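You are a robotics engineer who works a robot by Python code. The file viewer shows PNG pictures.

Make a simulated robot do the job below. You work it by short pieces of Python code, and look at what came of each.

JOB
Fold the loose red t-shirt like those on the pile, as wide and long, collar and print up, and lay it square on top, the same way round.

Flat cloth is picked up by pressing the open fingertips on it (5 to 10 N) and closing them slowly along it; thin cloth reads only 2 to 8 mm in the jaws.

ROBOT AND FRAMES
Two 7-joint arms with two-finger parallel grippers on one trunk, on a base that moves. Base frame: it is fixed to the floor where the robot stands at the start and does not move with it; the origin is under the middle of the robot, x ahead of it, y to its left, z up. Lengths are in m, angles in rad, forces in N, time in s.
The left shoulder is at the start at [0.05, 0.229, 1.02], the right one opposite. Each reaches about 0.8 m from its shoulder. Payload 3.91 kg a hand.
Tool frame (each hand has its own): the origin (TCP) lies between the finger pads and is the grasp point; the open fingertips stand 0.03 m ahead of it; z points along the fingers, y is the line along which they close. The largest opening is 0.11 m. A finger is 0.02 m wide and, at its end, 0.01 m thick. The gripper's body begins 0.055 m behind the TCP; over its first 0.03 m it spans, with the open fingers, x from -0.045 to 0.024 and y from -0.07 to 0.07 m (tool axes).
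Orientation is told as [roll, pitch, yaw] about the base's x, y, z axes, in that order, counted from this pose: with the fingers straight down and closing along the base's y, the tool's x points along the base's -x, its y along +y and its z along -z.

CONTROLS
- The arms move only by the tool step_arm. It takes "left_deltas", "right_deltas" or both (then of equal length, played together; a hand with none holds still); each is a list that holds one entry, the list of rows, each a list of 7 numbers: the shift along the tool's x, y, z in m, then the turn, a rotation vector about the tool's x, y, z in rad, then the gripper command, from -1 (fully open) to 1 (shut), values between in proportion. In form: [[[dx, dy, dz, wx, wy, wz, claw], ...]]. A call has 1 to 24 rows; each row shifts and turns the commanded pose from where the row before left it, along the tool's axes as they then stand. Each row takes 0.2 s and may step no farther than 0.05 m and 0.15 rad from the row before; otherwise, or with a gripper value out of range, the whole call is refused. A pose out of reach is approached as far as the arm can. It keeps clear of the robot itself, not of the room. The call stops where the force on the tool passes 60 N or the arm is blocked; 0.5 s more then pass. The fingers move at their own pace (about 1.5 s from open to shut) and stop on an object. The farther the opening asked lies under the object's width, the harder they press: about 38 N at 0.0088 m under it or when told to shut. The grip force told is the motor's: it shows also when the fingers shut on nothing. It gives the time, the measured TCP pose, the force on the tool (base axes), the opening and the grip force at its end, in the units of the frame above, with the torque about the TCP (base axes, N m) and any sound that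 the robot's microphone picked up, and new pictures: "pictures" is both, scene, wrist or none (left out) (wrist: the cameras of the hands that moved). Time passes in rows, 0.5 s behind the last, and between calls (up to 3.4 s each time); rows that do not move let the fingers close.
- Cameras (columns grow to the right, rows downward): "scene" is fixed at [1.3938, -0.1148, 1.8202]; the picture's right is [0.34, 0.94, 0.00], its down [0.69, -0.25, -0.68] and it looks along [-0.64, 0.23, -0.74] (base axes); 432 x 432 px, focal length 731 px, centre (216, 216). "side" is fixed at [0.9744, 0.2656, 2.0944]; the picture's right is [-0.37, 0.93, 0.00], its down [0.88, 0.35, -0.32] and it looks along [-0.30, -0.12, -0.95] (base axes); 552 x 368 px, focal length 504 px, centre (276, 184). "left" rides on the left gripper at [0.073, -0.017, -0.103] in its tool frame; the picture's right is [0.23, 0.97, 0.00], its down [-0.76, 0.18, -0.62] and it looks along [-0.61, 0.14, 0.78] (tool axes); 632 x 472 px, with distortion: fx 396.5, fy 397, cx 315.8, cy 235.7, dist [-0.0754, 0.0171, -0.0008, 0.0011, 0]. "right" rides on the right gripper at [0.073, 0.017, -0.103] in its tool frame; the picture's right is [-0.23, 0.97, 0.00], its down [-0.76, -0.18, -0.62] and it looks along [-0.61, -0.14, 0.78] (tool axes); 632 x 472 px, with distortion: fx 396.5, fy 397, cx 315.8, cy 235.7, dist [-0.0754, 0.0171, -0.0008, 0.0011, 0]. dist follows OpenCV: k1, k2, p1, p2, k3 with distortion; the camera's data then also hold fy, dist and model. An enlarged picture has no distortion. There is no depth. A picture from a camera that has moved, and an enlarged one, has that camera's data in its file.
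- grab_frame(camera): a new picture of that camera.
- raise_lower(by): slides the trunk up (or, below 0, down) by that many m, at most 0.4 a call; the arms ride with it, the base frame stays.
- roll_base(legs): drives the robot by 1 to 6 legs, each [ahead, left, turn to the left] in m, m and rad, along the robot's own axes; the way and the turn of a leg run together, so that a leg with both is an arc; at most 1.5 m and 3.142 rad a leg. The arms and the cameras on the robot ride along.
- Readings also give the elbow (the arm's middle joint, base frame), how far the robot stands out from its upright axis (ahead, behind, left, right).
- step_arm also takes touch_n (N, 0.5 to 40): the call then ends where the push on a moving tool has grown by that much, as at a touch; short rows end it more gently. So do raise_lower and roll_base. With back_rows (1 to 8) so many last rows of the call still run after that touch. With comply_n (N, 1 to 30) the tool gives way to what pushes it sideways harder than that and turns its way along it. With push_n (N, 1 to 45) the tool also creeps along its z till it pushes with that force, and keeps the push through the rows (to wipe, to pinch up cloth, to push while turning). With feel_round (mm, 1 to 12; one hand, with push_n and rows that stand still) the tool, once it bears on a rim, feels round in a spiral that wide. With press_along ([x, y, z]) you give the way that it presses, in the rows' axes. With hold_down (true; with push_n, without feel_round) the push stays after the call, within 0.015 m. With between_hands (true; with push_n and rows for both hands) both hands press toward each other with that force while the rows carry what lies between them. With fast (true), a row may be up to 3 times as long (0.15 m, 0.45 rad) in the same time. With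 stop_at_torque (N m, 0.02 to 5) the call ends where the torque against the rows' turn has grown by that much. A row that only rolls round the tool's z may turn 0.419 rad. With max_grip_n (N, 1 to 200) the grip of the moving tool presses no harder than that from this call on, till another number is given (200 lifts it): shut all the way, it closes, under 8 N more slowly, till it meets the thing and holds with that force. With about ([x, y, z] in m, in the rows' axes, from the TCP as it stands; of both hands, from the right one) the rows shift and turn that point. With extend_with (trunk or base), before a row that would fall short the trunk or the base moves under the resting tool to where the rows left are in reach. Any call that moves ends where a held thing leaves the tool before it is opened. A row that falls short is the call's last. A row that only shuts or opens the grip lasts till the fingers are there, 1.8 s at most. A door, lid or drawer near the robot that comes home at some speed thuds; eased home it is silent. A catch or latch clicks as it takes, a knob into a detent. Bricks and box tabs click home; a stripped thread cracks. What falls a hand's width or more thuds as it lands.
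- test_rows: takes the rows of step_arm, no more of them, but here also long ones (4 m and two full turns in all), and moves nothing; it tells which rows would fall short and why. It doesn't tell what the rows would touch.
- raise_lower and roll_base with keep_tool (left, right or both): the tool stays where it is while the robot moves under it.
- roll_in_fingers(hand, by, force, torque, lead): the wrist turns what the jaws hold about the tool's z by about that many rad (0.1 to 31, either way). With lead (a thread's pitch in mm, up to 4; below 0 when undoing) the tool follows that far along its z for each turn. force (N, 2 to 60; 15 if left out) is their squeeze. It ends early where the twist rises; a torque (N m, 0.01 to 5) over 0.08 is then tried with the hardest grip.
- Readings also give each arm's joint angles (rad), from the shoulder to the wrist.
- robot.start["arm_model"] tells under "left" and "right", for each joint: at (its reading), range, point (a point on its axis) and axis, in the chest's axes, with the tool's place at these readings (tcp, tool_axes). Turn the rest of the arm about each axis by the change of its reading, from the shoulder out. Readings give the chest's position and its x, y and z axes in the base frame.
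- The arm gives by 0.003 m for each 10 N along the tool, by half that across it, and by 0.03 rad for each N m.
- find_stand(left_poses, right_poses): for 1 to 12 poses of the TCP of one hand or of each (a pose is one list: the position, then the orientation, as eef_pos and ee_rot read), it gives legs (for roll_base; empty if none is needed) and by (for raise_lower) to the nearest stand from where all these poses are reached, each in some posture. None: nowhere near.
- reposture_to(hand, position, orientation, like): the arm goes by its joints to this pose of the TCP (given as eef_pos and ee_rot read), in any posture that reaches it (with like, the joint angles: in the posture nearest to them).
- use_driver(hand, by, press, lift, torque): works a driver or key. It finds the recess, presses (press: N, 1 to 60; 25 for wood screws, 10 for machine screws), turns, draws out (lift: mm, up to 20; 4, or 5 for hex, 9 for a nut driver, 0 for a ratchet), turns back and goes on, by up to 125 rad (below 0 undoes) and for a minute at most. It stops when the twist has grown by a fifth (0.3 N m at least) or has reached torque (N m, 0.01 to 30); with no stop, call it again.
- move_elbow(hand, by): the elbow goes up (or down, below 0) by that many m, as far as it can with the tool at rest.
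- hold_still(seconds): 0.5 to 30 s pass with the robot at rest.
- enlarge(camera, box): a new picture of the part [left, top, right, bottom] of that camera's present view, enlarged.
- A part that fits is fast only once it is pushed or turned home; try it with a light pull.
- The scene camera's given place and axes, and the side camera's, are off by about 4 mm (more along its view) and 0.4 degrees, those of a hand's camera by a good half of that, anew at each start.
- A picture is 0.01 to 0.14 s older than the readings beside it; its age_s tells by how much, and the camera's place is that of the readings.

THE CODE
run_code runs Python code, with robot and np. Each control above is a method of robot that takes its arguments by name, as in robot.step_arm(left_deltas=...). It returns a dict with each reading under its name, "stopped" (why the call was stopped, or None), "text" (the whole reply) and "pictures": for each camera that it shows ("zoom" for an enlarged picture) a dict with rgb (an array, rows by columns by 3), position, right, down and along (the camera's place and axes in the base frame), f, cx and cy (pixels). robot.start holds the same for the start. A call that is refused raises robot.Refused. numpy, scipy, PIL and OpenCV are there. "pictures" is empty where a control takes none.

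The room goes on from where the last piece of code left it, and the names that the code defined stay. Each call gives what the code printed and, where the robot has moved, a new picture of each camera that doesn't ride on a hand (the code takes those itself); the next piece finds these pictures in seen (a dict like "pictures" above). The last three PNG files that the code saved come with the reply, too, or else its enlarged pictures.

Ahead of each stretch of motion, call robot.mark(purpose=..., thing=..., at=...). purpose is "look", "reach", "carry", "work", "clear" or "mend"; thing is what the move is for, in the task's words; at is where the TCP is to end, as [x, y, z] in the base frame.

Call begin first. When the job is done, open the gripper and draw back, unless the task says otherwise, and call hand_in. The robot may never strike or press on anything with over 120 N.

Request:
begin()

```text
The code runs in /workdir/runs/start0.
time_s: 0.0
left_eef_pos: [0.435, 0.3837, 1.0714]
left_ee_rot: [0.0, -0.002, -0.007]
left_wrist_force: [0.0, 0.0, 0.0]
left_moment: [0.0, 0.0, 0.0]
left_width: 0.11
left_gripper_force: 0.1
left_joint angles: [-0.405, 2.281, 0.614, 1.468, 2.206, -1.71, 0.297]
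left_elbow: [0.1479, 0.4569, 1.2081]
right_eef_pos: [0.3463, -0.0444, 1.1013]
right_ee_rot: [0.003, 0.0, 0.003]
right_wrist_force: [0.0, 0.0, 0.0]
right_moment: [0.0, 0.0, 0.0]
right_width: 0.11
right_gripper_force: 0.0
right_joint angles: [2.412, 0.375, -1.696, 1.656, -0.777, 1.696, -1.862]
right_elbow: [0.2488, -0.324, 1.2389]
trunk travel left (down, up): [-0.24, 0.263]
robot x, y, heading: [0.0006, -0.0, -0.005]
stands out: [0.48, 0.3, 0.53, 0.38]
chest position: [-0.0, 0.0001, 1.0203]
chest axes: [[1.0, 0.0, 0.0], [0.0, 1.0, 0.0], [0.0, 0.0, 1.0]]
at 0 s; pictures: scene, side
```

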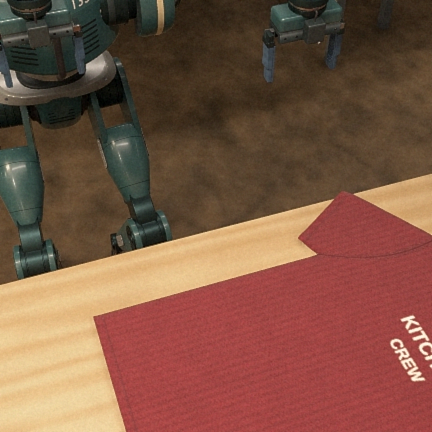

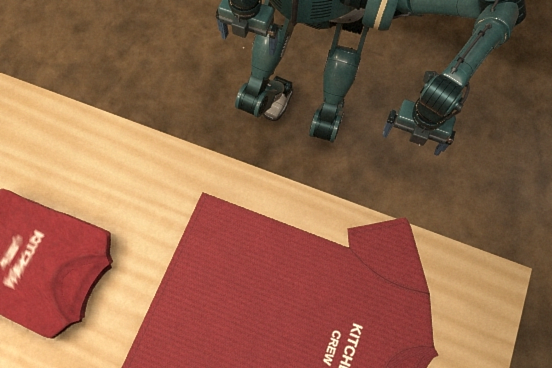

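```python
from PIL import Image
print({k:v for k,v in robot.start.items() if k not in ('pictures','text')})
P={}
for c in ['scene','side','left','right']:
    r=robot.grab_frame(camera=c)
    p=r['pictures'][c]; P[c]=p
    print(c,{k:v for k,v in p.items() if k!='rgb'})
Image.fromarray(P['left']['rgb']).save('l.png')
Image.fromarray(P['right']['rgb']).save('r.png')
Image.fromarray(P['side']['rgb']).resize((1656,1104),Image.LANCZOS).save('s.png')
```

```text
{'stopped': None, 'time_s': 0.0, 'left_eef_pos': [0.435, 0.3837, 1.0714], 'left_ee_rot': [0.0, -0.002, -0.007], 'left_wrist_force': [0.0, 0.0, 0.0], 'left_moment': [0.0, 0.0, 0.0], 'left_width': 0.11, 'left_gripper_force': 0.1, 'left_joint angles': [-0.405, 2.281, 0.614, 1.468, 2.206, -1.71, 0.297], 'left_elbow': [0.1479, 0.4569, 1.2081], 'right_eef_pos': [0.3463, -0.0444, 1.1013], 'right_ee_rot': [0.003, 0.0, 0.003], 'right_wrist_force': [0.0, 0.0, 0.0], 'right_moment': [0.0, 0.0, 0.0], 'right_width': 0.11, 'right_gripper_force': 0.0, 'right_joint angles': [2.412, 0.375, -1.696, 1.656, -0.777, 1.696, -1.862], 'right_elbow': [0.2488, -0.324, 1.2389], 'trunk travel left (down, up)': [-0.24, 0.263], 'robot x, y, heading': [0.0006, -0.0, -0.005], 'stands out': [0.48, 0.3, 0.53, 0.38], 'chest position': [-0.0, 0.0001, 1.0203], 'chest axes': [[1.0, 0.0, 0.0], [0.0, 1.0, 0.0], [0.0, 0.0, 1.0]], 'arm_model': {'left': {'at': [-0.40544, 2.2808, 0.61436, 1.46869, 2.20522, -1.7099, 0.29671], 'range': [[-1.15192, 2.96706], [-0.40143, 2.56563], [-2.56563, 2.56563], [0.03491, 2.51327], [-2.86234, 2.86234], [-2.00713, 2.00713], [-3.00197, 3.00197]], 'point': [[0.05, 0.1646, 0.0], [0.05, 0.229, 0.0], [0.0739, 0.2995, 0.0557], [0.1482, 0.4566, 0.1873], [0.2421, 0.444, 0.2125], [0.4348, 0.3835, 0.241], [0.4349, 0.3835, 0.186]], 'axis':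 [[0.0, -1.0, 0.0], [0.9189, 0.0, -0.3945], [-0.2571, -0.7584, -0.599], [0.2852, 0.5326, -0.7968], [-0.9447, 0.2964, -0.14], [-0.2992, -0.9542, -0.001], [-0.0016, -0.0006, 1.0]], 'slides': [False, False, False, False, False, False, False], 'tcp': [0.4351, 0.3836, 0.051], 'tool_axes': [[-1.0, 0.0072, -0.0016], [0.0072, 1.0, 0.0006], [0.0016, 0.0006, -1.0]]}, 'right': {'at': [2.41205, 0.37577, -1.69716, 1.65684, -0.77615, 1.69576, -1.86174], 'range': [[-1.15192, 2.96706], [-0.40143, 2.56563], [-2.56563, 2.56563], [0.03491, 2.51327], [-2.86234, 2.86234], [-2.00713, 2.00713], [-3.00197, 3.00197]], 'point': [[0.05, -0.1646, 0.0], [0.05, -0.229, 0.0], [0.1077, -0.2631, 0.0645], [0.2489, -0.3243, 0.2187], [0.289, -0.2388, 0.2451], [0.3465, -0.0448, 0.271], [0.3465, -0.0446, 0.216]], 'axis': [[0.0, -1.0, 0.0], [0.7455, 0.0, -0.6665], [0.62, -0.367, 0.6934], [-0.7087, 0.1172, 0.6957], [0.2821, 0.9509, 0.1271], [-0.9588, 0.2842, 0.0012], [-0.0005, 0.0027, -1.0]], 'slides': [False, False, False, False, False, False, False], 'tcp': [0.3464, -0.0443, 0.081], 'tool_axes': [[-1.0, -0.0027, 0.0005], [-0.0027, 1.0, 0.0027], [-0.0005, 0.0027, -1.0]]}}}
scene {'position': array([ 1.3938, -0.1148,  1.8202]), 'right': array([0.3356, 0.942 , 0.    ]), 'down': array([ 0.6942, -0.2473, -0.676 ]), 'along': array([-0.6368,  0.2268, -0.7369]), 'f': 731.3, 'cx': 216.0, 'cy': 216.0, 'age_s': 0.097}
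side {'position': array([0.9744, 0.2656, 2.0944]), 'right': array([-0.3662,  0.9305,  0.    ]), 'down': array([ 0.8812,  0.3469, -0.3211]), 'along': array([-0.2988, -0.1176, -0.947 ]), 'f': 504.4, 'cx': 276.0, 'cy': 184.0, 'age_s': 0.043}
left {'position': array([0.361 , 0.3671, 1.1744]), 'right': array([-2.199e-01,  9.756e-01,  9.000e-04]), 'down': array([0.7622, 0.1712, 0.6243]), 'along': array([ 0.6088,  0.1379, -0.7812]), 'f': 396.5, 'cx': 315.8, 'cy': 235.7, 'fy': 397.0, 'dist': array([-0.0754,  0.0171, -0.0008,  0.0011,  0.    ]), 'model': 'radial', 'age_s': 0.017}
right {'position': array([ 0.2734, -0.0268,  1.2046]), 'right': array([0.225 , 0.9743, 0.0033]), 'down': array([ 0.7626, -0.1782,  0.622 ]), 'along': array([ 0.6066, -0.1374, -0.783 ]), 'f': 396.5, 'cx': 315.8, 'cy': 235.7, 'fy': 397.0, 'dist': array([-0.0754,  0.0171, -0.0008,  0.0011,  0.    ]), 'model': 'radial', 'age_s': 0.047}
at 0 s; pictures: l.png, r.png, s.png
```

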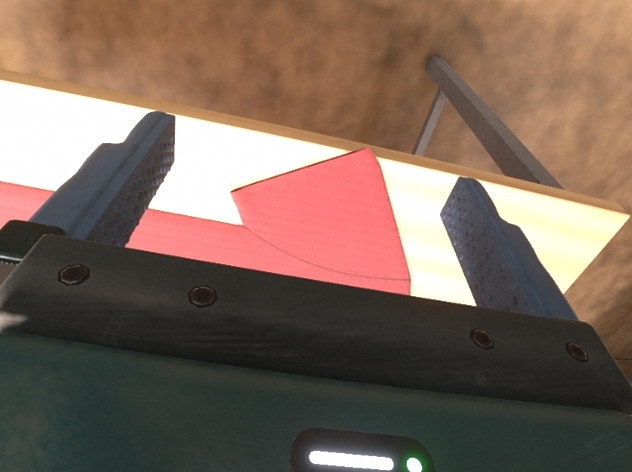

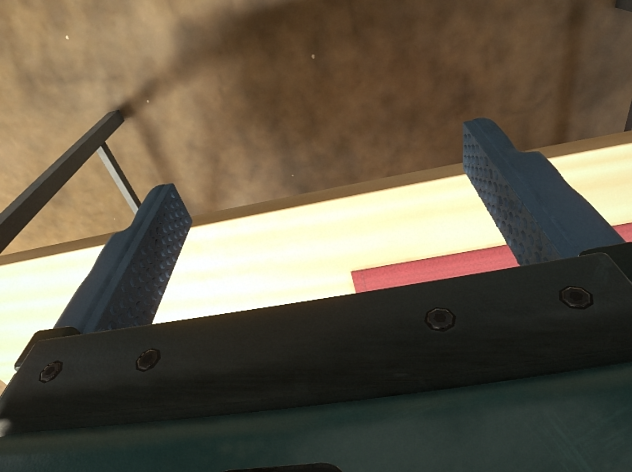

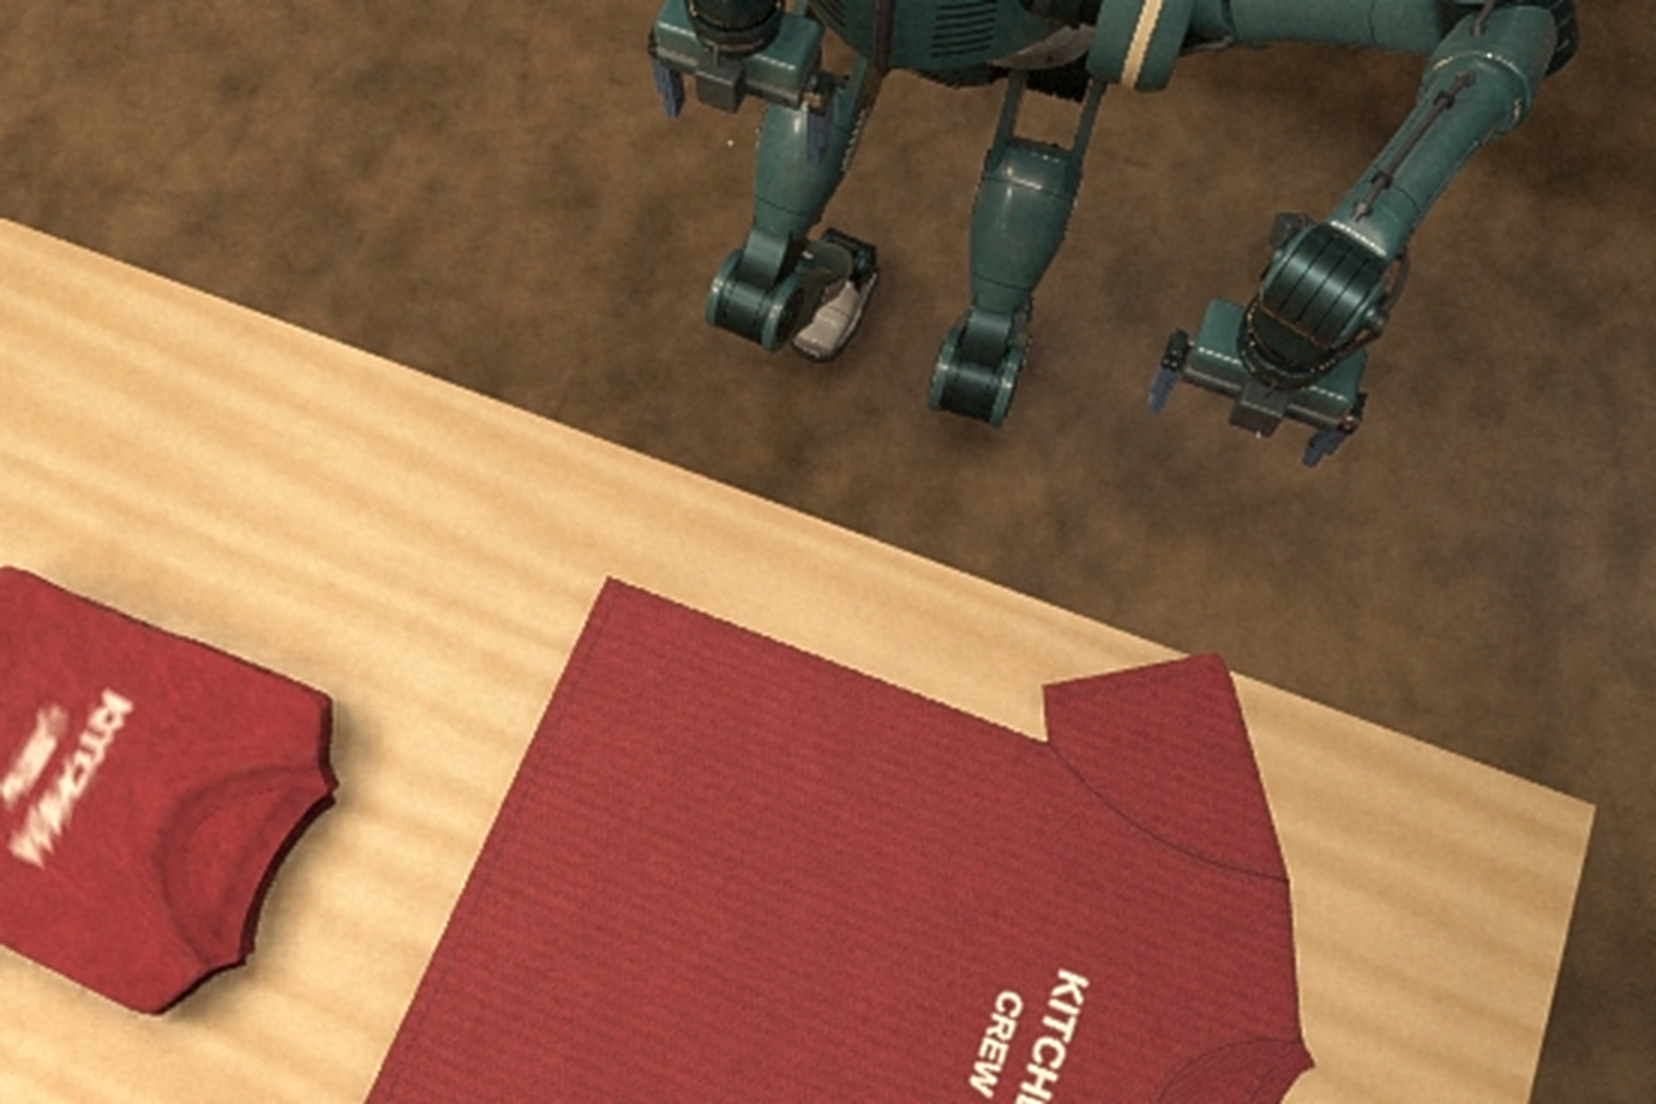

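```python
import cv2
def ray(p,u,v):
    if 'dist' in p and p.get('dist') is not None:
        K=np.array([[p['f'],0,p['cx']],[0,p.get('fy',p['f']),p['cy']],[0,0,1]])
        x,y=cv2.undistortPoints(np.array([[[u,v]]],float),K,np.array(p['dist']))[0,0]
    else:
        x=(u-p['cx'])/p['f'];y=(v-p['cy'])/p['f']
    d=np.array(p['along'])+x*np.array(p['right'])+y*np.array(p['down'])
    return np.array(p['position']),d/np.linalg.norm(d)
def onz(p,u,v,z):
    o,d=ray(p,u,v); return o+d*(z-o[2])/d[2]
def tri(obs):
    A=np.zeros((3,3));b=np.zeros(3);rs=[]
    for p,u,v in obs:
        o,d=ray(p,u,v);M=np.eye(3)-np.outer(d,d);A+=M;b+=M@o;rs.append((o,M))
    X=np.linalg.solve(A,b)
    return X,[round(float(np.linalg.norm(M@(X-o))),4) for o,M in rs]
def proj(p,X):
    X=np.atleast_2d(X)-np.array(p['position'])
    x=X@np.array(p['right']);y=X@np.array(p['down']);z=X@np.array(p['along'])
    x=x/z;y=y/z
    if 'dist' in p and p.get('dist') is not None:
        k1,k2,p1,p2,k3=p['dist'];r2=x*x+y*y;s=1+k1*r2+k2*r2*r2
        x,y=x*s+2*p1*x*y+p2*(r2+2*x*x),y*s+p1*(r2+2*y*y)+2*p2*x*y
    u=p['f']*x+p['cx'];v=p.get('fy',p['f'])*y+p['cy']
    u[z<=0]=-1e4
    return np.stack([u,v],1)
np.set_printoptions(precision=4,suppress=True)
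for n,o in dict(hem=[('scene',94,317),('side',203,192.5),('right',351.5,271)],
   slin=[('scene',299,238),('side',348,228.5),('left',231,191)],
   sltip=[('scene',345,191),('side',405,218),('left',368,148)],
   pit=[('scene',317,254),('side',349,247),('left',244,225)],
   sh=[('side',429.5,293.5),('left',410,280)],
   tc=[('side',531.5,268),('left',630,215)]).items():
    print(n,tri([(P[c],u,v) for c,u,v in o]), tri([(P[c],u,v) for c,u,v in o[:2]]))
r=robot.enlarge(camera='side',box=[0,170,140,350]); Z1=r['pictures']['zoom']; print({k:v for k,v in Z1.items() if k!='rgb'},Z1['rgb'].shape)
r=robot.enlarge(camera='side',box=[300,190,552,368]); Z2=r['pictures']['zoom']
r=robot.enlarge(camera='scene',box=[232,170,432,432]); Z3=r['pictures']['zoom']
```

```text
hem (array([ 0.6604, -0.0679,  0.7997]), [0.0033, 0.0014, 0.0047]) (array([ 0.6596, -0.0705,  0.7982]), [0.0008, 0.0008])
slin (array([0.6123, 0.3265, 0.7976]), [0.001, 0.0013, 0.0007]) (array([0.6102, 0.3271, 0.7938]), [0.0005, 0.0005])
sltip (array([0.5296, 0.4602, 0.7964]), [0.0017, 0.0024, 0.001]) (array([0.5293, 0.4599, 0.7957]), [0.0021, 0.0021])
pit (array([0.6574, 0.3445, 0.7957]), [0.0025, 0.0012, 0.0022]) (array([0.6545, 0.3449, 0.7899]), [0.0007, 0.0007])
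sh (array([0.6964, 0.5712, 0.8029]), [0.0003, 0.0003]) (array([0.6964, 0.5712, 0.8029]), [0.0003, 0.0003])
tc (array([0.5382, 0.7974, 0.8003]), [0.0006, 0.0006]) (array([0.5382, 0.7974, 0.8003]), [0.0006, 0.0006])
{'position': array([0.9744, 0.2656, 2.0944]), 'right': array([-0.3662,  0.9305,  0.    ]), 'down': array([ 0.8812,  0.3469, -0.3211]), 'along': array([-0.2988, -0.1176, -0.947 ]), 'f': 1031.2, 'cx': 564.3, 'cy': 28.6, 'age_s': 0.043} (368, 552, 3)
at 0 s; pictures: 006_zoom.png, 007_zoom.png, 008_zoom.png
```

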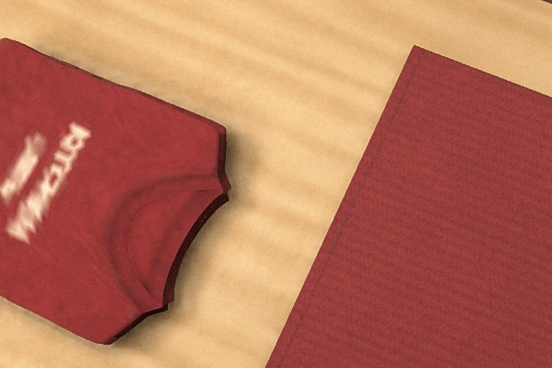

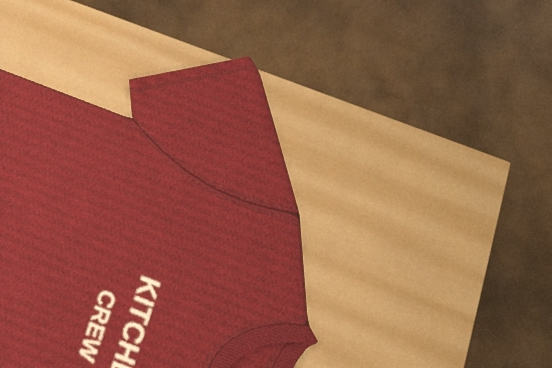

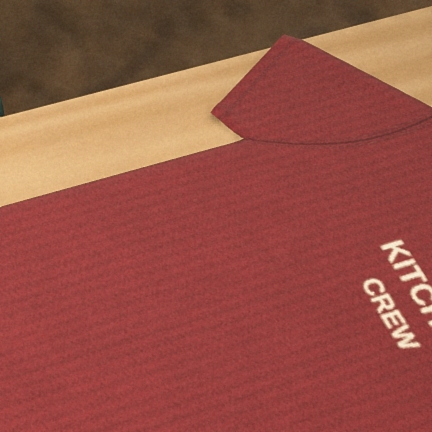

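```python
ZT=0.797
def top(p,z=ZT,xr=(0.45,1.35),yr=(-0.75,0.85),s=1000,grid=True):
    # picture: up=+x, left=+y (as the robot sees it)
    H=int((xr[1]-xr[0])*s);W=int((yr[1]-yr[0])*s)
    X,Y=np.meshgrid(xr[1]-(np.arange(H)+.5)/s,yr[1]-(np.arange(W)+.5)/s,indexing='ij')
    uv=proj(p,np.stack([X.ravel(),Y.ravel(),np.full(X.size,z)],1)).astype(np.float32)
    im=cv2.remap(p['rgb'],uv[:,0].reshape(H,W),uv[:,1].reshape(H,W),cv2.INTER_CUBIC)
    if grid: im=gridon(im,xr,yr,s)
    return im
def gridon(im,xr,yr,s,step=0.1):
    im=im.copy();H,W=im.shape[:2];o=im.copy()
    for x in np.arange(np.ceil(xr[0]/step-1e-6)*step,xr[1]+1e-6,step):
        r=int(round((xr[1]-x)*s));cv2.line(o,(0,r),(W,r),(0,255,255),1);cv2.putText(im,'%.2f'%x,(2,r-2),0,0.45,(255,255,255),1);cv2.putText(o,'%.2f'%x,(2,r-2),0,0.45,(255,255,255),1)
    for y in np.arange(np.ceil(yr[0]/step-1e-6)*step,yr[1]+1e-6,step):
        c=int(round((yr[1]-y)*s));cv2.line(o,(c,0),(c,H),(0,255,255),1);cv2.putText(im,'%.2f'%y,(c+2,12),0,0.45,(255,255,255),1);cv2.putText(o,'%.2f'%y,(c+2,12),0,0.45,(255,255,255),1)
    return cv2.addWeighted(im,0.6,o,0.4,0)
Image.fromarray(top(P['side'])).save('a.png')
Image.fromarray(top(P['scene'])).save('b.png')
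r=robot.enlarge(camera='side',box=[0,180,120,260]); Z4=r['pictures']['zoom']
r=robot.enlarge(camera='side',box=[0,265,120,345]); Z5=r['pictures']['zoom']
Image.fromarray(np.vstack([Z4['rgb'],Z5['rgb']])).resize((1104,1472),Image.LANCZOS).save('c.png')
```

```text
at 0 s; pictures: a.png, b.png, c.png
```

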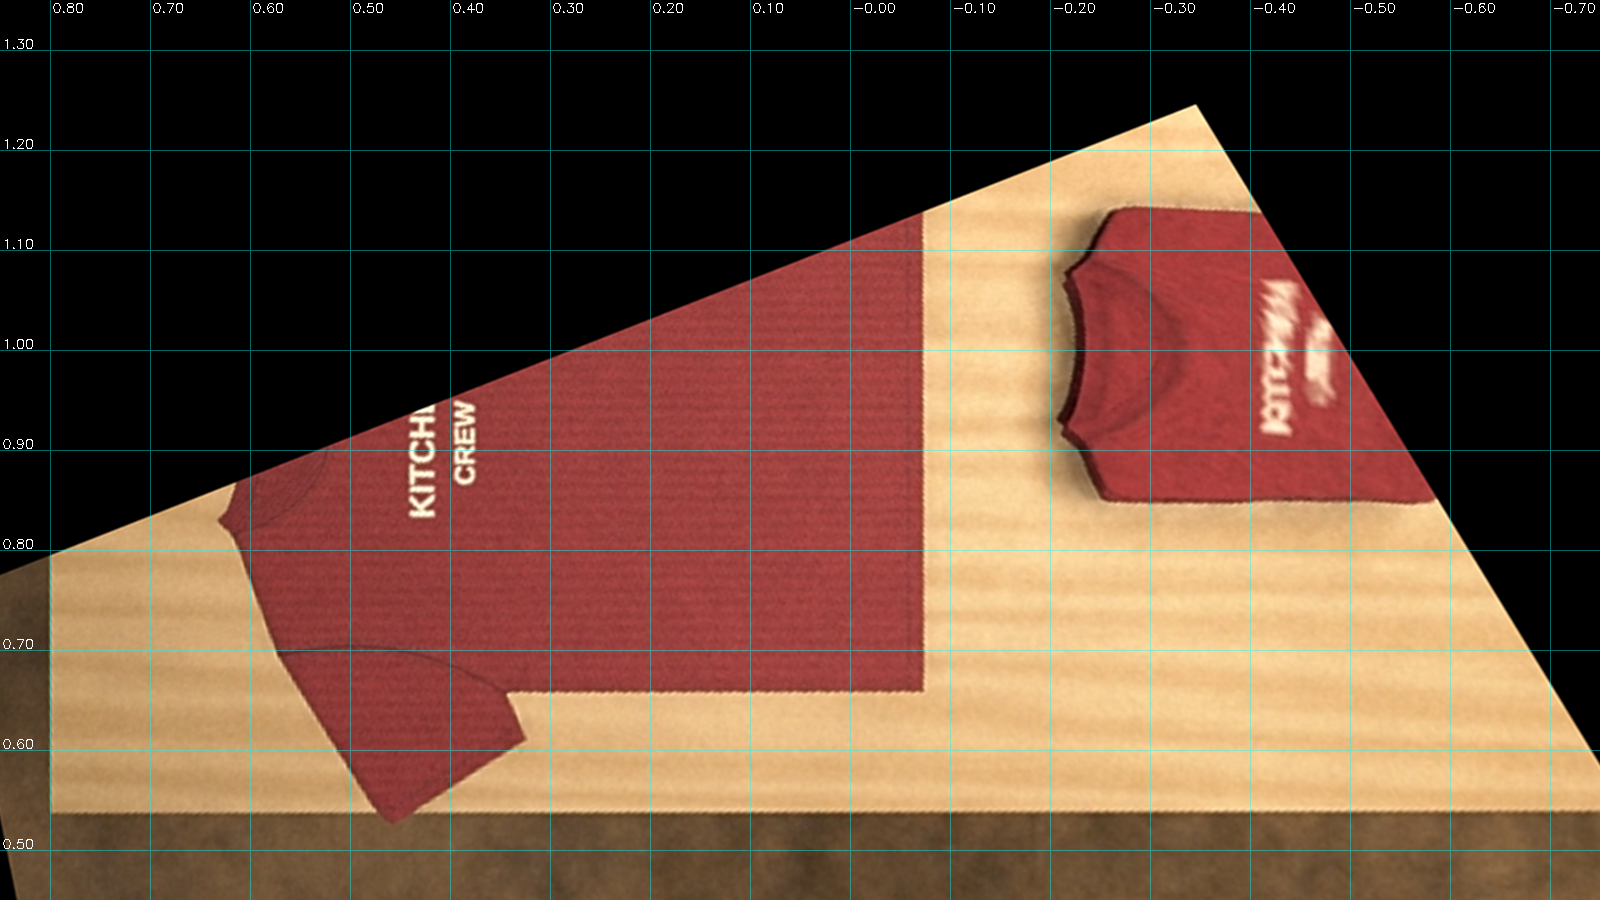

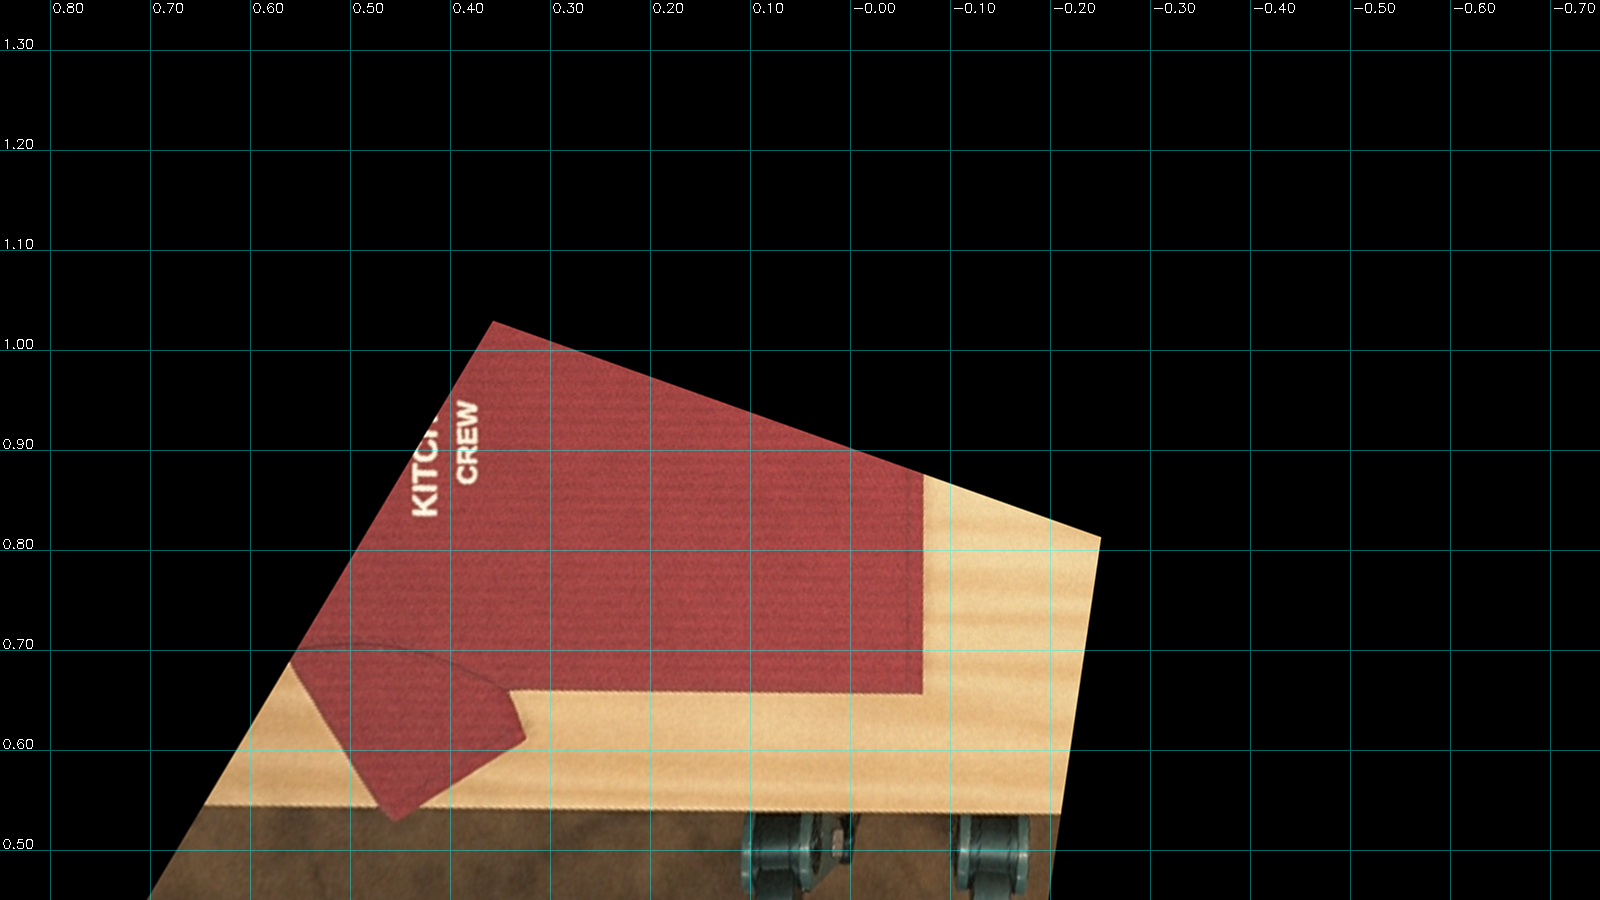

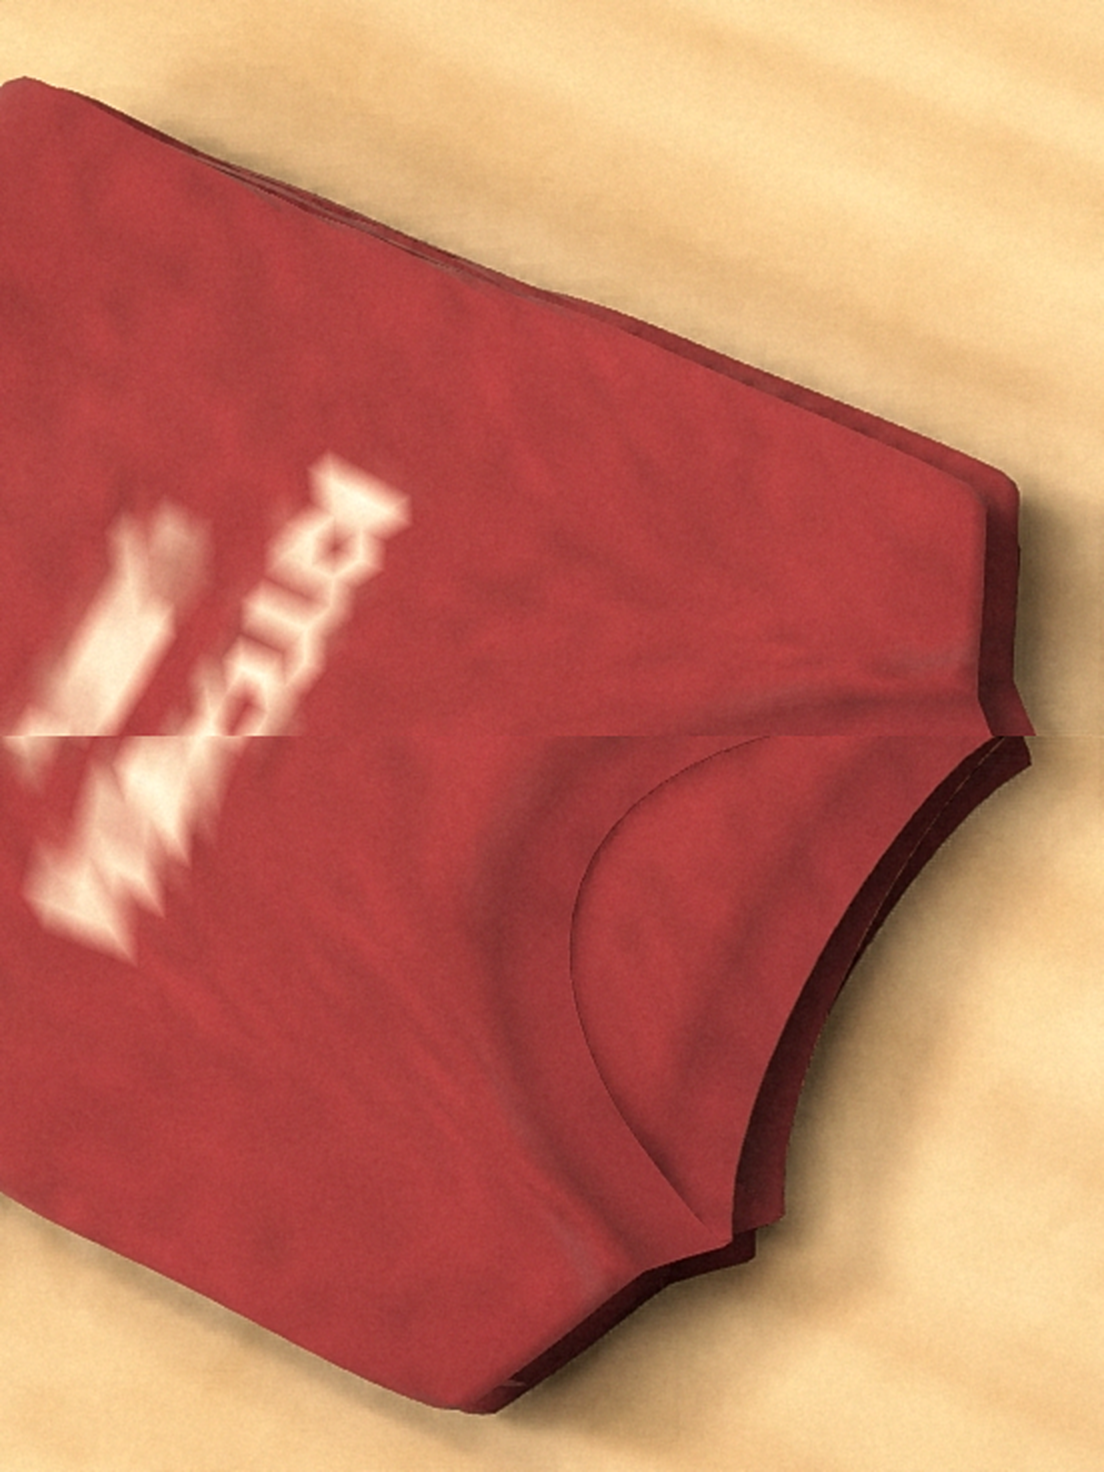

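```python
a=robot.enlarge(camera='scene',box=[0,0,200,200])['pictures']['zoom']
a2=robot.enlarge(camera='scene',box=[0,100,200,300])['pictures']['zoom']
b=robot.enlarge(camera='side',box=[200,0,420,147])['pictures']['zoom']
Image.fromarray(a['rgb']).resize((864,864),Image.LANCZOS).save('a.png')
Image.fromarray(a2['rgb']).resize((864,864),Image.LANCZOS).save('b.png')
Image.fromarray(b['rgb']).resize((1104,736),Image.LANCZOS).save('c.png')
print('knees',tri([(P['scene'],36,260),(P['side'],252,99)]),tri([(P['scene'],148,230),(P['side'],326,124)]))
print('legs',onz(P['left'],432,60,0),onz(P['right'],118,115,0))
for x in (0.9,1.0,1.05,1.1,1.15):
    print(x,robot.find_stand(left_poses=[[x,0.58,0.83,0,0,-1.57]],right_poses=[[x,-0.05,0.83,0,0,1.57]]))
```

```text
knees (array([ 0.1616, -0.151 ,  0.4063]), [0.0001, 0.0001]) (array([0.153 , 0.1407, 0.3985]), [0.0007, 0.0007])
legs [0.5814 0.756  0.    ] [ 0.5856 -0.742   0.    ]
0.9 {'stopped': None, 'text': 'legs: [[0.375, 0.225, 0.0]]\nby: 0.0', 'legs': [[0.375, 0.225, 0.0]], 'by': 0.0, 'pictures': {}}
1.0 {'stopped': None, 'text': 'legs: None\nby: None', 'legs': None, 'by': None, 'pictures': {}}
1.05 {'stopped': None, 'text': 'legs: None\nby: None', 'legs': None, 'by': None, 'pictures': {}}
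1.1 {'stopped': None, 'text': 'legs: None\nby: None', 'legs': None, 'by': None, 'pictures': {}}
1.15 {'stopped': None, 'text': 'legs: None\nby: None', 'legs': None, 'by': None, 'pictures': {}}
at 0 s; pictures: scene, side, a.png, b.png, c.png
```

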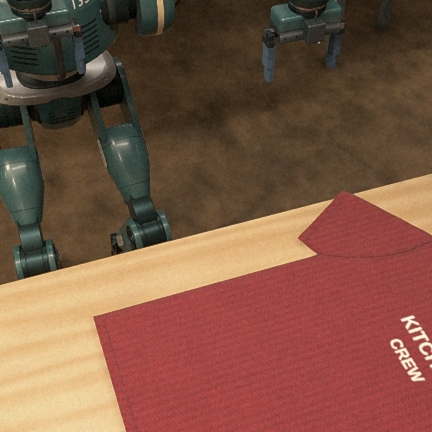

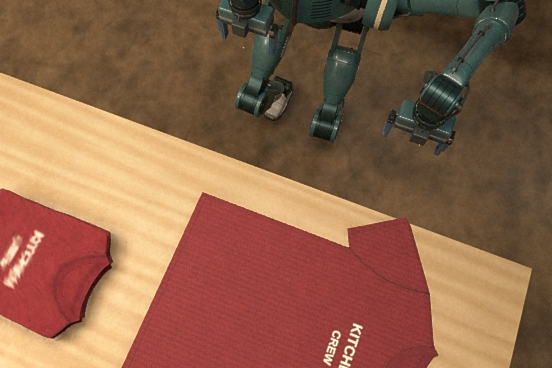

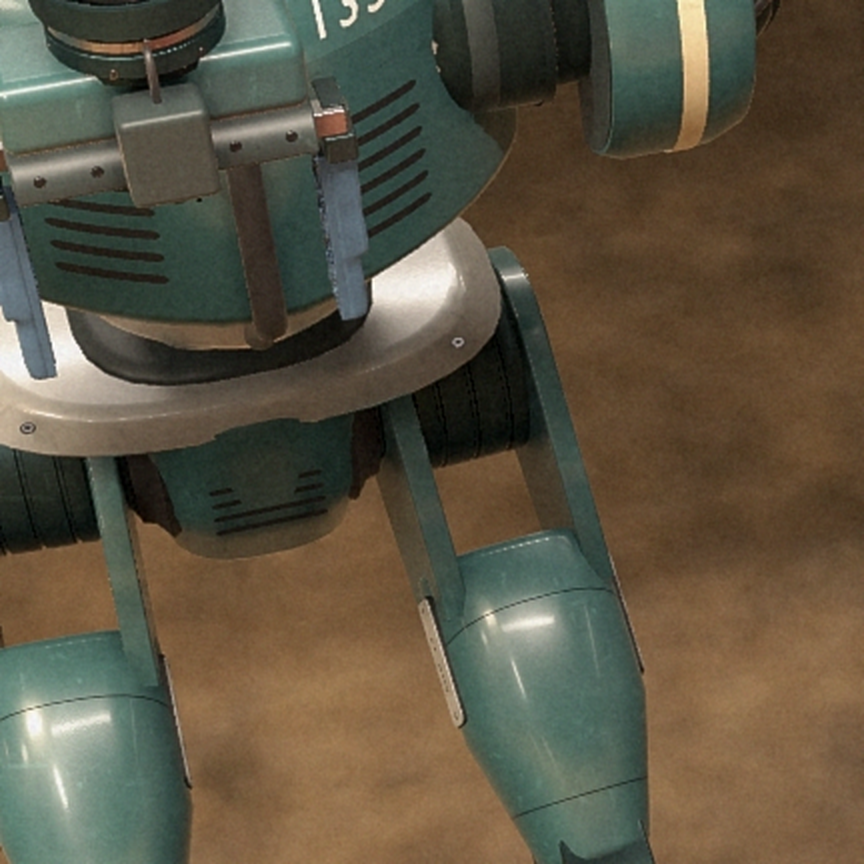

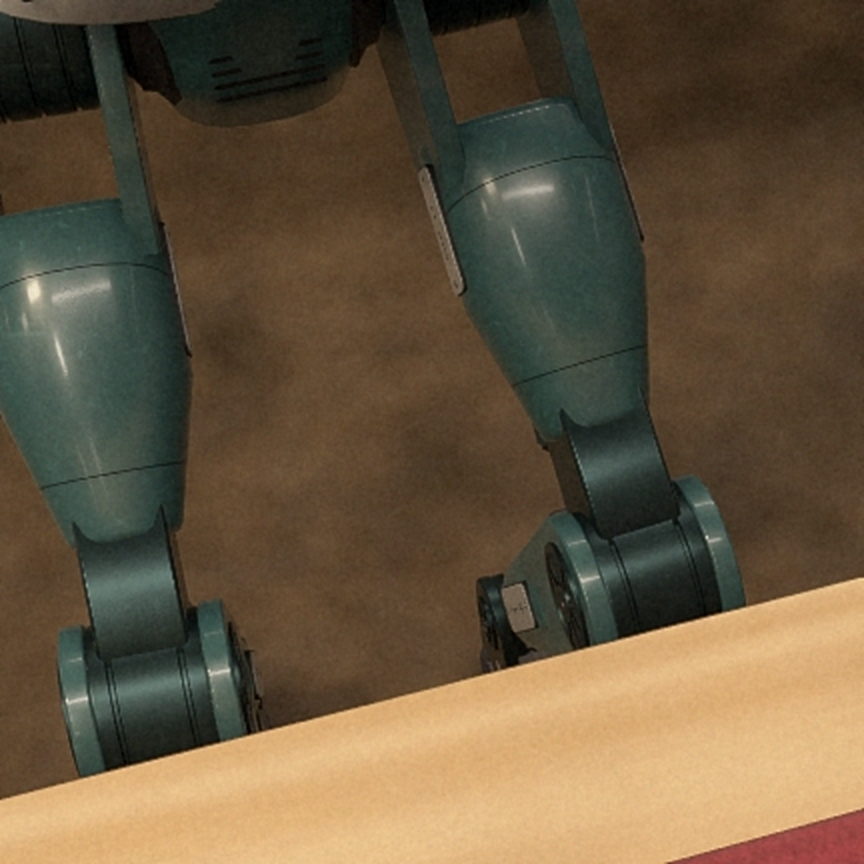

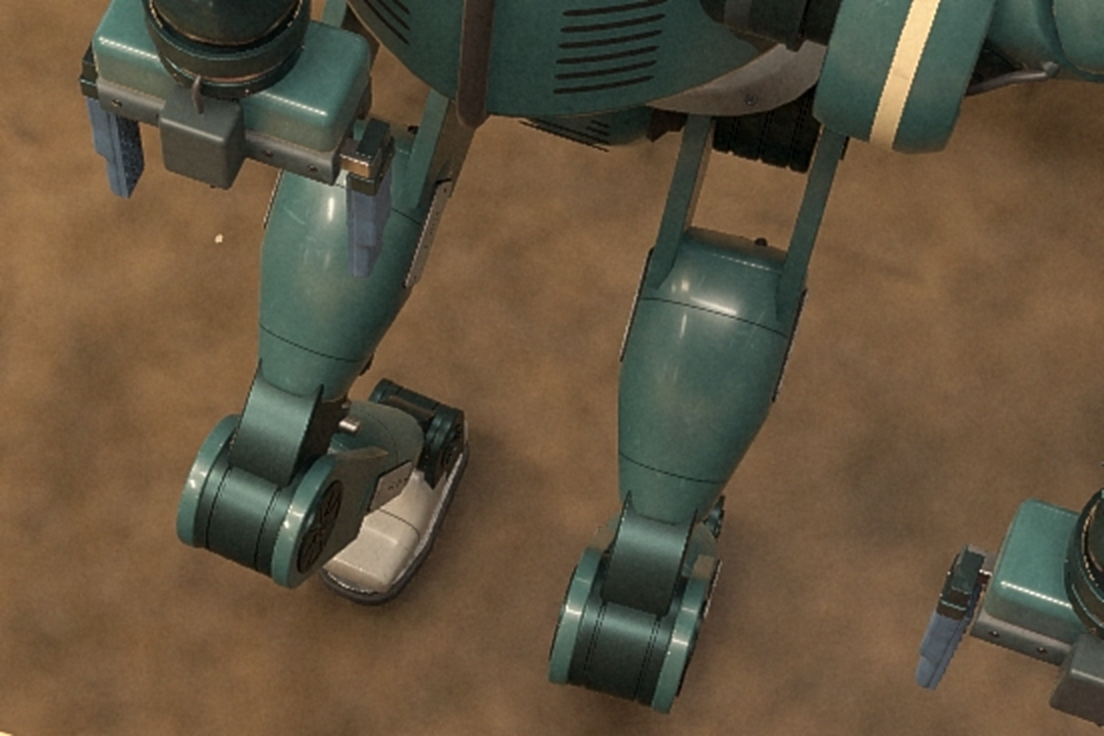

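```python
from scipy.spatial.transform import Rotation as Ro
from scipy.optimize import least_squares
R0=np.diag([-1.,1,-1])
def Rof(rpy): return Ro.from_euler('xyz',rpy).as_matrix()@R0
def rpyof(R): return Ro.from_matrix(R@R0.T).as_euler('xyz')
def Rz(a): return Ro.from_rotvec([0,0,a]).as_matrix()
def Ry(a): return Ro.from_rotvec([0,a,0]).as_matrix()
def Rx(a): return Ro.from_rotvec([a,0,0]).as_matrix()
AM=robot.start['arm_model']
def fk(h,q,full=False):
    m=AM[h];R=np.eye(3);t=np.zeros(3);pts=[]
    for i in range(7):
        p=np.array(m['point'][i]);a=np.array(m['axis'][i]);a=a/np.linalg.norm(a)
        pts.append(R@p+t)
        Ri=Ro.from_rotvec(a*(q[i]-m['at'][i])).as_matrix()
        t=R@(p-Ri@p)+t;R=R@Ri
    X=R@np.array(m['tcp'])+t;Rt=R@np.array(m['tool_axes']).T
    return (X,Rt,pts) if full else (X,Rt)
def ik(h,X,R,q0,w=0.003):
    rg=np.array(AM[h]['range']);q0=np.clip(q0,rg[:,0]+.03,rg[:,1]-.03)
    def f(q):
        x,r=fk(h,q);return np.r_[x-X,0.3*Ro.from_matrix(r@R.T).as_rotvec(),w*(q-q0)]
    s=least_squares(f,q0,bounds=(rg[:,0]+.02,rg[:,1]-.02));return s.x,np.linalg.norm(s.fun[:6])
for h in ('left','right'):
    X,R,pts=fk(h,AM[h]['at'],True);print(h,np.linalg.norm(pts[3]-pts[1]),np.linalg.norm(pts[5]-pts[3]))
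    q=np.array(AM[h]['at']);
    for e in (0.035,0.2,0.4,0.6):
        q[3]=e;X,R,pts=fk(h,q,True);print(e,np.linalg.norm(pts[5]-pts[1]))
for x in (0.9,0.92,0.94,0.96,0.98):
    print(x,robot.find_stand(left_poses=[[x,0.5,0.83,0,0,-1.57]],right_poses=[[x,0.04,0.83,0,0,1.57]])['text'])
for x in (1.0,1.05,1.1,1.13):
  for t in (0.4,0.7,1.0):
    print(x,t,robot.find_stand(right_poses=[[x,-0.5,0.88,0,-t,0]])['text'].replace('\n',' '))
```

```text
left 0.31068680371074664 0.3006108115154876
0.035 0.6105953307183741
0.2 0.6109327958109534
0.4 0.6057737006257649
0.6 0.5945636247105152
right 0.3106010141644744 0.30063482832167
0.035 0.6105292183581061
0.2 0.6108742206673546
0.4 0.6057247577805719
0.6 0.5945247661878015
0.9 legs: [[0.375, 0.15, 0.0]]
by: 0.0
0.92 legs: [[0.375, 0.225, 0.0]]
by: 0.0
0.94 legs: [[0.375, 0.225, 0.0]]
by: 0.0
0.96 legs: [[0.375, 0.225, 0.0]]
by: 0.0
0.98 legs: [[0.375, 0.225, 0.0]]
by: 0.0
1.0 0.4 legs: [[0.375, -0.15, 0.0], [0.0, 0.0, 0.262]] by: 0.0
1.0 0.7 legs: [[0.375, -0.15, 0.0]] by: 0.0
1.0 1.0 legs: [[0.375, -0.075, 0.0]] by: 0.0
1.05 0.4 legs: [[0.375, -0.3, 0.0], [0.0, 0.0, 0.262]] by: 0.0
1.05 0.7 legs: [[0.375, -0.15, 0.0], [0.0, 0.0, 0.262]] by: 0.0
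1.05 1.0 legs: [[0.375, -0.15, 0.0]] by: 0.0
1.1 0.4 legs: [[0.3, -0.375, 0.0], [0.0, 0.0, 1.047]] by: 0.0
1.1 0.7 legs: [[0.375, -0.3, 0.0], [0.0, 0.0, 0.262]] by: 0.0
1.1 1.0 legs: [[0.375, -0.15, 0.0], [0.0, 0.0, 0.262]] by: 0.0
1.13 0.4 legs: [[0.375, -0.45, 0.0], [0.0, 0.0, 1.571]] by: -0.1
1.13 0.7 legs: [[0.3, -0.375, 0.0], [0.0, 0.0, 1.047]] by: 0.0
1.13 1.0 legs: [[0.375, -0.3, 0.0], [0.0, 0.0, 0.262]] by: 0.0
at 0 s; pictures: scene, side
```

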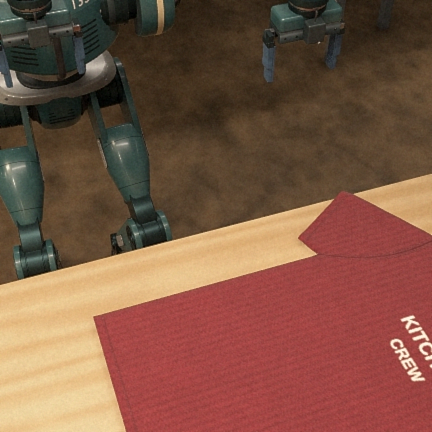

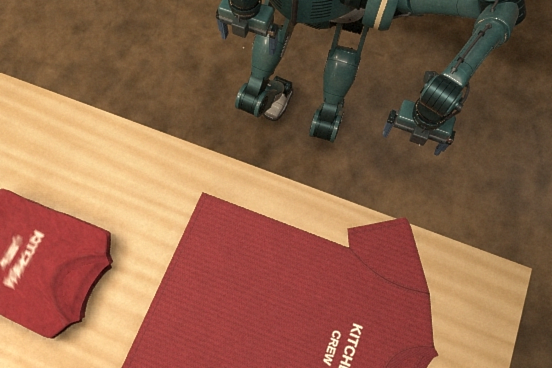

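```python
def Rt(yaw,tilt=0,roll=0): # tilt>0: fingers point toward +x
    return Rx(roll)@Ry(-tilt)@Rz(yaw)@R0
def sim(h,base,zc,way,q,n=6,pr=True):
    # way: list of (tip pos, R, chest z)
    bx,by,th=base;Rb=Rz(th)
    x,r=fk(h,q);out=[]
    for (T,R,z) in way:
        X=np.array(T)-0.03*R[:,2]
        Xc=Rb.T@(X-np.array([bx,by,z]));Rc=Rb.T@R
        rv=Ro.from_matrix(Rc@r.T).as_rotvec()
        for k in range(1,n+1):
            q,e=ik(h,x+(Xc-x)*k/n,Ro.from_rotvec(rv*k/n).as_matrix()@r,q)
        x,r=Xc,Rc
        el=Rb@fk(h,q,True)[2][3]+np.array([bx,by,z])
        if pr: print(h,np.round(T,2),'e%.3f'%e,np.round(q,2),np.round(el,2))
        out.append((q,e))
    return out
for h,y,yaws in (('left',0.56,(-1.57,1.57)),('right',-0.05,(-1.57,1.57))):
  for yw in yaws:
    print(yw)
    way=[([0.762,y,0.8],Rt(yw),1.02),([0.70,y,1.15],Rt(yw,0.3),1.22),([0.62,y-.04,1.34],Rt(yw,0.5),1.22),([0.92,y-.04,1.06],Rt(yw,0.5),1.22),([0.65,y-.04,0.81],Rt(yw,0.75),1.22)]
    sim(h,(0.24,0.235,0),1.02,way,np.array(AM[h]['at']))
print(robot.test_rows(left_deltas=[[[0,0,0.1,0,0,1.0,0]]]))
```

```text
-1.57
left [0.76 0.56 0.8 ] e0.000 [-1.08  2.37  0.78  1.46  1.99 -1.21 -1.1 ] [0.5  0.67 1.12]
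left [0.7  0.56 1.15] e0.000 [-0.57  2.06  0.8   1.91  1.83 -1.35 -0.89] [0.39 0.73 1.35]
left [0.62 0.52 1.34] e0.000 [-0.19  2.13  1.03  1.89  2.05 -1.66 -0.79] [0.33 0.72 1.39]
left [0.92 0.52 1.06] e0.005 [-1.13  2.55  0.87  1.21  1.82 -0.86 -1.03] [0.54 0.63 1.32]
left [0.65 0.52 0.81] e0.055 [-1.13  2.55  0.01  2.23 -0.2  -0.85  1.12] [0.53 0.64 1.31]
1.57
left [0.76 0.56 0.8 ] e0.000 [-0.92  2.55  0.43  1.46  2.3  -1.02  1.9 ] [0.51 0.63 1.16]
left [0.7  0.56 1.15] e0.000 [-0.26  2.38  0.28  1.91  2.15 -1.    2.09] [0.37 0.67 1.44]
left [0.62 0.52 1.34] e0.000 [ 0.2   2.43  0.43  1.89  2.35 -1.33  2.11] [0.26 0.66 1.46]
left [0.92 0.52 1.06] e0.005 [-1.13  2.55  0.87  1.21  1.82 -0.86  2.11] [0.54 0.63 1.32]
left [0.65 0.52 0.81] e0.093 [-1.13  1.66  0.36  2.26  0.25 -0.62  2.98] [0.33 0.77 1.22]
-1.57
right [ 0.76 -0.05  0.8 ] e0.000 [ 2.04  0.72 -2.3   1.49 -1.17  1.22 -1.  ] [ 0.51 -0.19  1.12]
right [ 0.7  -0.05  1.15] e0.000 [ 2.51  1.   -2.27  1.95 -1.3   1.33 -0.77] [ 0.41 -0.25  1.36]
right [ 0.62 -0.09  1.34] e0.000 [ 2.93  1.11 -2.08  1.86 -1.15  1.73 -0.88] [ 0.33 -0.26  1.37]
right [ 0.92 -0.09  1.06] e0.000 [ 1.96  0.66 -2.19  1.15 -1.34  0.91 -1.14] [ 0.53 -0.17  1.3 ]
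right [ 0.65 -0.09  0.81] e0.001 [-0.39  0.55  0.01  2.09 -2.84  0.91 -1.25] [ 0.21 -0.16  0.97]
1.57
right [ 0.76 -0.05  0.8 ] e0.173 [ 2.16  0.6  -2.55  2.07 -1.88  0.86 -2.98] [ 0.52 -0.16  1.15]
right [ 0.7  -0.05  1.15] e0.146 [ 2.64  0.69 -2.55  2.35 -1.76  0.98 -2.98] [ 0.42 -0.18  1.43]
right [ 0.62 -0.09  1.34] e0.177 [ 2.2   0.96 -1.1   2.28 -1.2   1.99 -2.98] [ 0.44 -0.24  1.34]
right [ 0.92 -0.09  1.06] e0.137 [ 2.08  0.65 -2.55  1.63 -2.32  0.55 -2.98] [ 0.52 -0.17  1.33]
right [ 0.65 -0.09  0.81] e0.060 [ 1.64  1.13 -2.47  2.08 -2.84  0.77 -2.98] [ 0.43 -0.27  1.22]
{'stopped': None, 'text': 'every row is in reach', 'every row is in reach': '', 'pictures': {}}
at 0 s; pictures: scene, side
```

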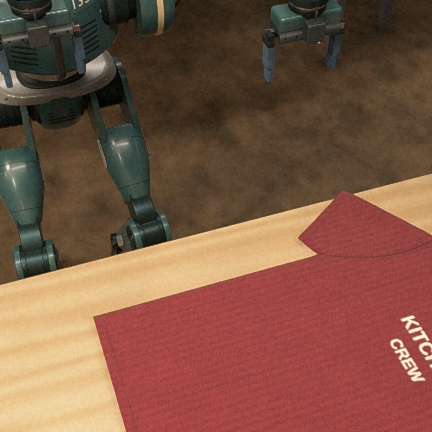

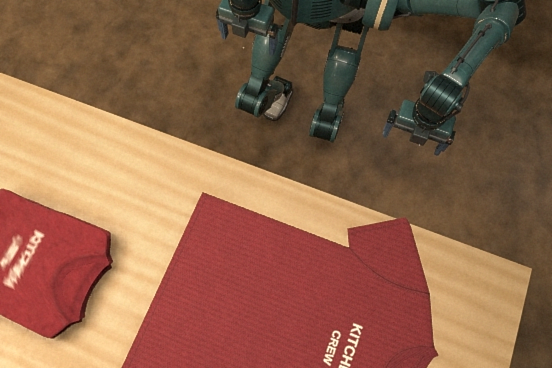

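```python
S=dict(robot.start)
def upd(r):
    global S
    for k,v in r.items():
        if k not in('pictures',): S[k]=v
    return r
def pose(h): return np.array(S[h+'_eef_pos'],float),Rof(S[h+'_ee_rot'])
def tip(h):
    X,R=pose(h);return X+0.03*R[:,2]
def rows_from(X,R,seq):
    rows=[]
    for (X2,R2,g) in seq:
        rows.append([float(v) for v in np.r_[R.T@(X2-X),Ro.from_matrix(R.T@R2).as_rotvec(),g]]);X,R=X2,R2
    return rows
def tcp(T,R): return np.array(T,float)-0.03*R[:,2]
def vtest(h,way,base):
    # way: (tip,R,chest z); emulate another stand
    bx,by,th=base;cx,cy,cth=S['robot x, y, heading'];cz=S['chest position'][2]
    M=Rz(cth)@Rz(th).T
    seq=[(M@(tcp(T,R)-np.array([bx,by,z]))+np.array([cx,cy,cz]),M@R,0) for T,R,z in way]
    return robot.test_rows(**{h+'_deltas':[rows_from(*pose(h),seq)]})['text']
for bx in (0.2,0.26):
 for h,y,yw in (('left',0.56,-1.57),('left',0.56,1.57),('right',-0.05,-1.57)):
    way=[([0.762,y,0.85],Rt(yw),1.02),([0.762,y,0.8],Rt(yw),1.02),([0.762,y,0.85],Rt(yw),1.02),([0.70,y,1.15],Rt(yw,0.3),1.22),([0.62,y-.04,1.34],Rt(yw,0.5),1.22),([0.92,y-.04,1.06],Rt(yw,0.5),1.22),([0.8,y-.04,0.94],Rt(yw,0.55),1.22),([0.65,y-.04,0.81],Rt(yw,0.7),1.22)]
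    print(bx,h,yw,vtest(h,way,(bx,0.235,0)))
```

```text
0.2 left -1.57 left hand would fall short: row 6, 7, 8 (row 6: joint 1, 2 at its end (1 is at the shoulder); short by 0.047 m and 0.0 rad; another posture of the arm reaches the last pose; with extend_with the robot looks for a place from which the rows are in reach)
0.2 left 1.57 left hand would fall short: row 6, 7, 8 (row 6: joint 1, 2 at its end (1 is at the shoulder); short by 0.047 m and 0.0 rad; another posture of the arm reaches the last pose; with extend_with the robot looks for a place from which the rows are in reach)
0.2 right -1.57 every row is in reach
0.26 left -1.57 left hand would fall short: row 8 (row 8: joint 1, 2 at its end (1 is at the shoulder); short by 0.065 m and 0.052 rad; another posture of the arm reaches the last pose; with extend_with the robot looks for a place from which the rows are in reach)
0.26 left 1.57 left hand would fall short: row 8 (row 8: joint 1, 7 at its end (1 is at the shoulder); short by 0.172 m and 0.14 rad; another posture of the arm reaches the last pose; with extend_with the robot looks for a place from which the rows are in reach)
0.26 right -1.57 right hand would fall short: row 8 (row 8: joint 5 at its end (1 is at the shoulder); short by 0.047 m and 0.035 rad; another posture of the arm reaches the last pose; with extend_with the robot looks for a place from which the rows are in reach)
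at 0 s; pictures: scene, side
```

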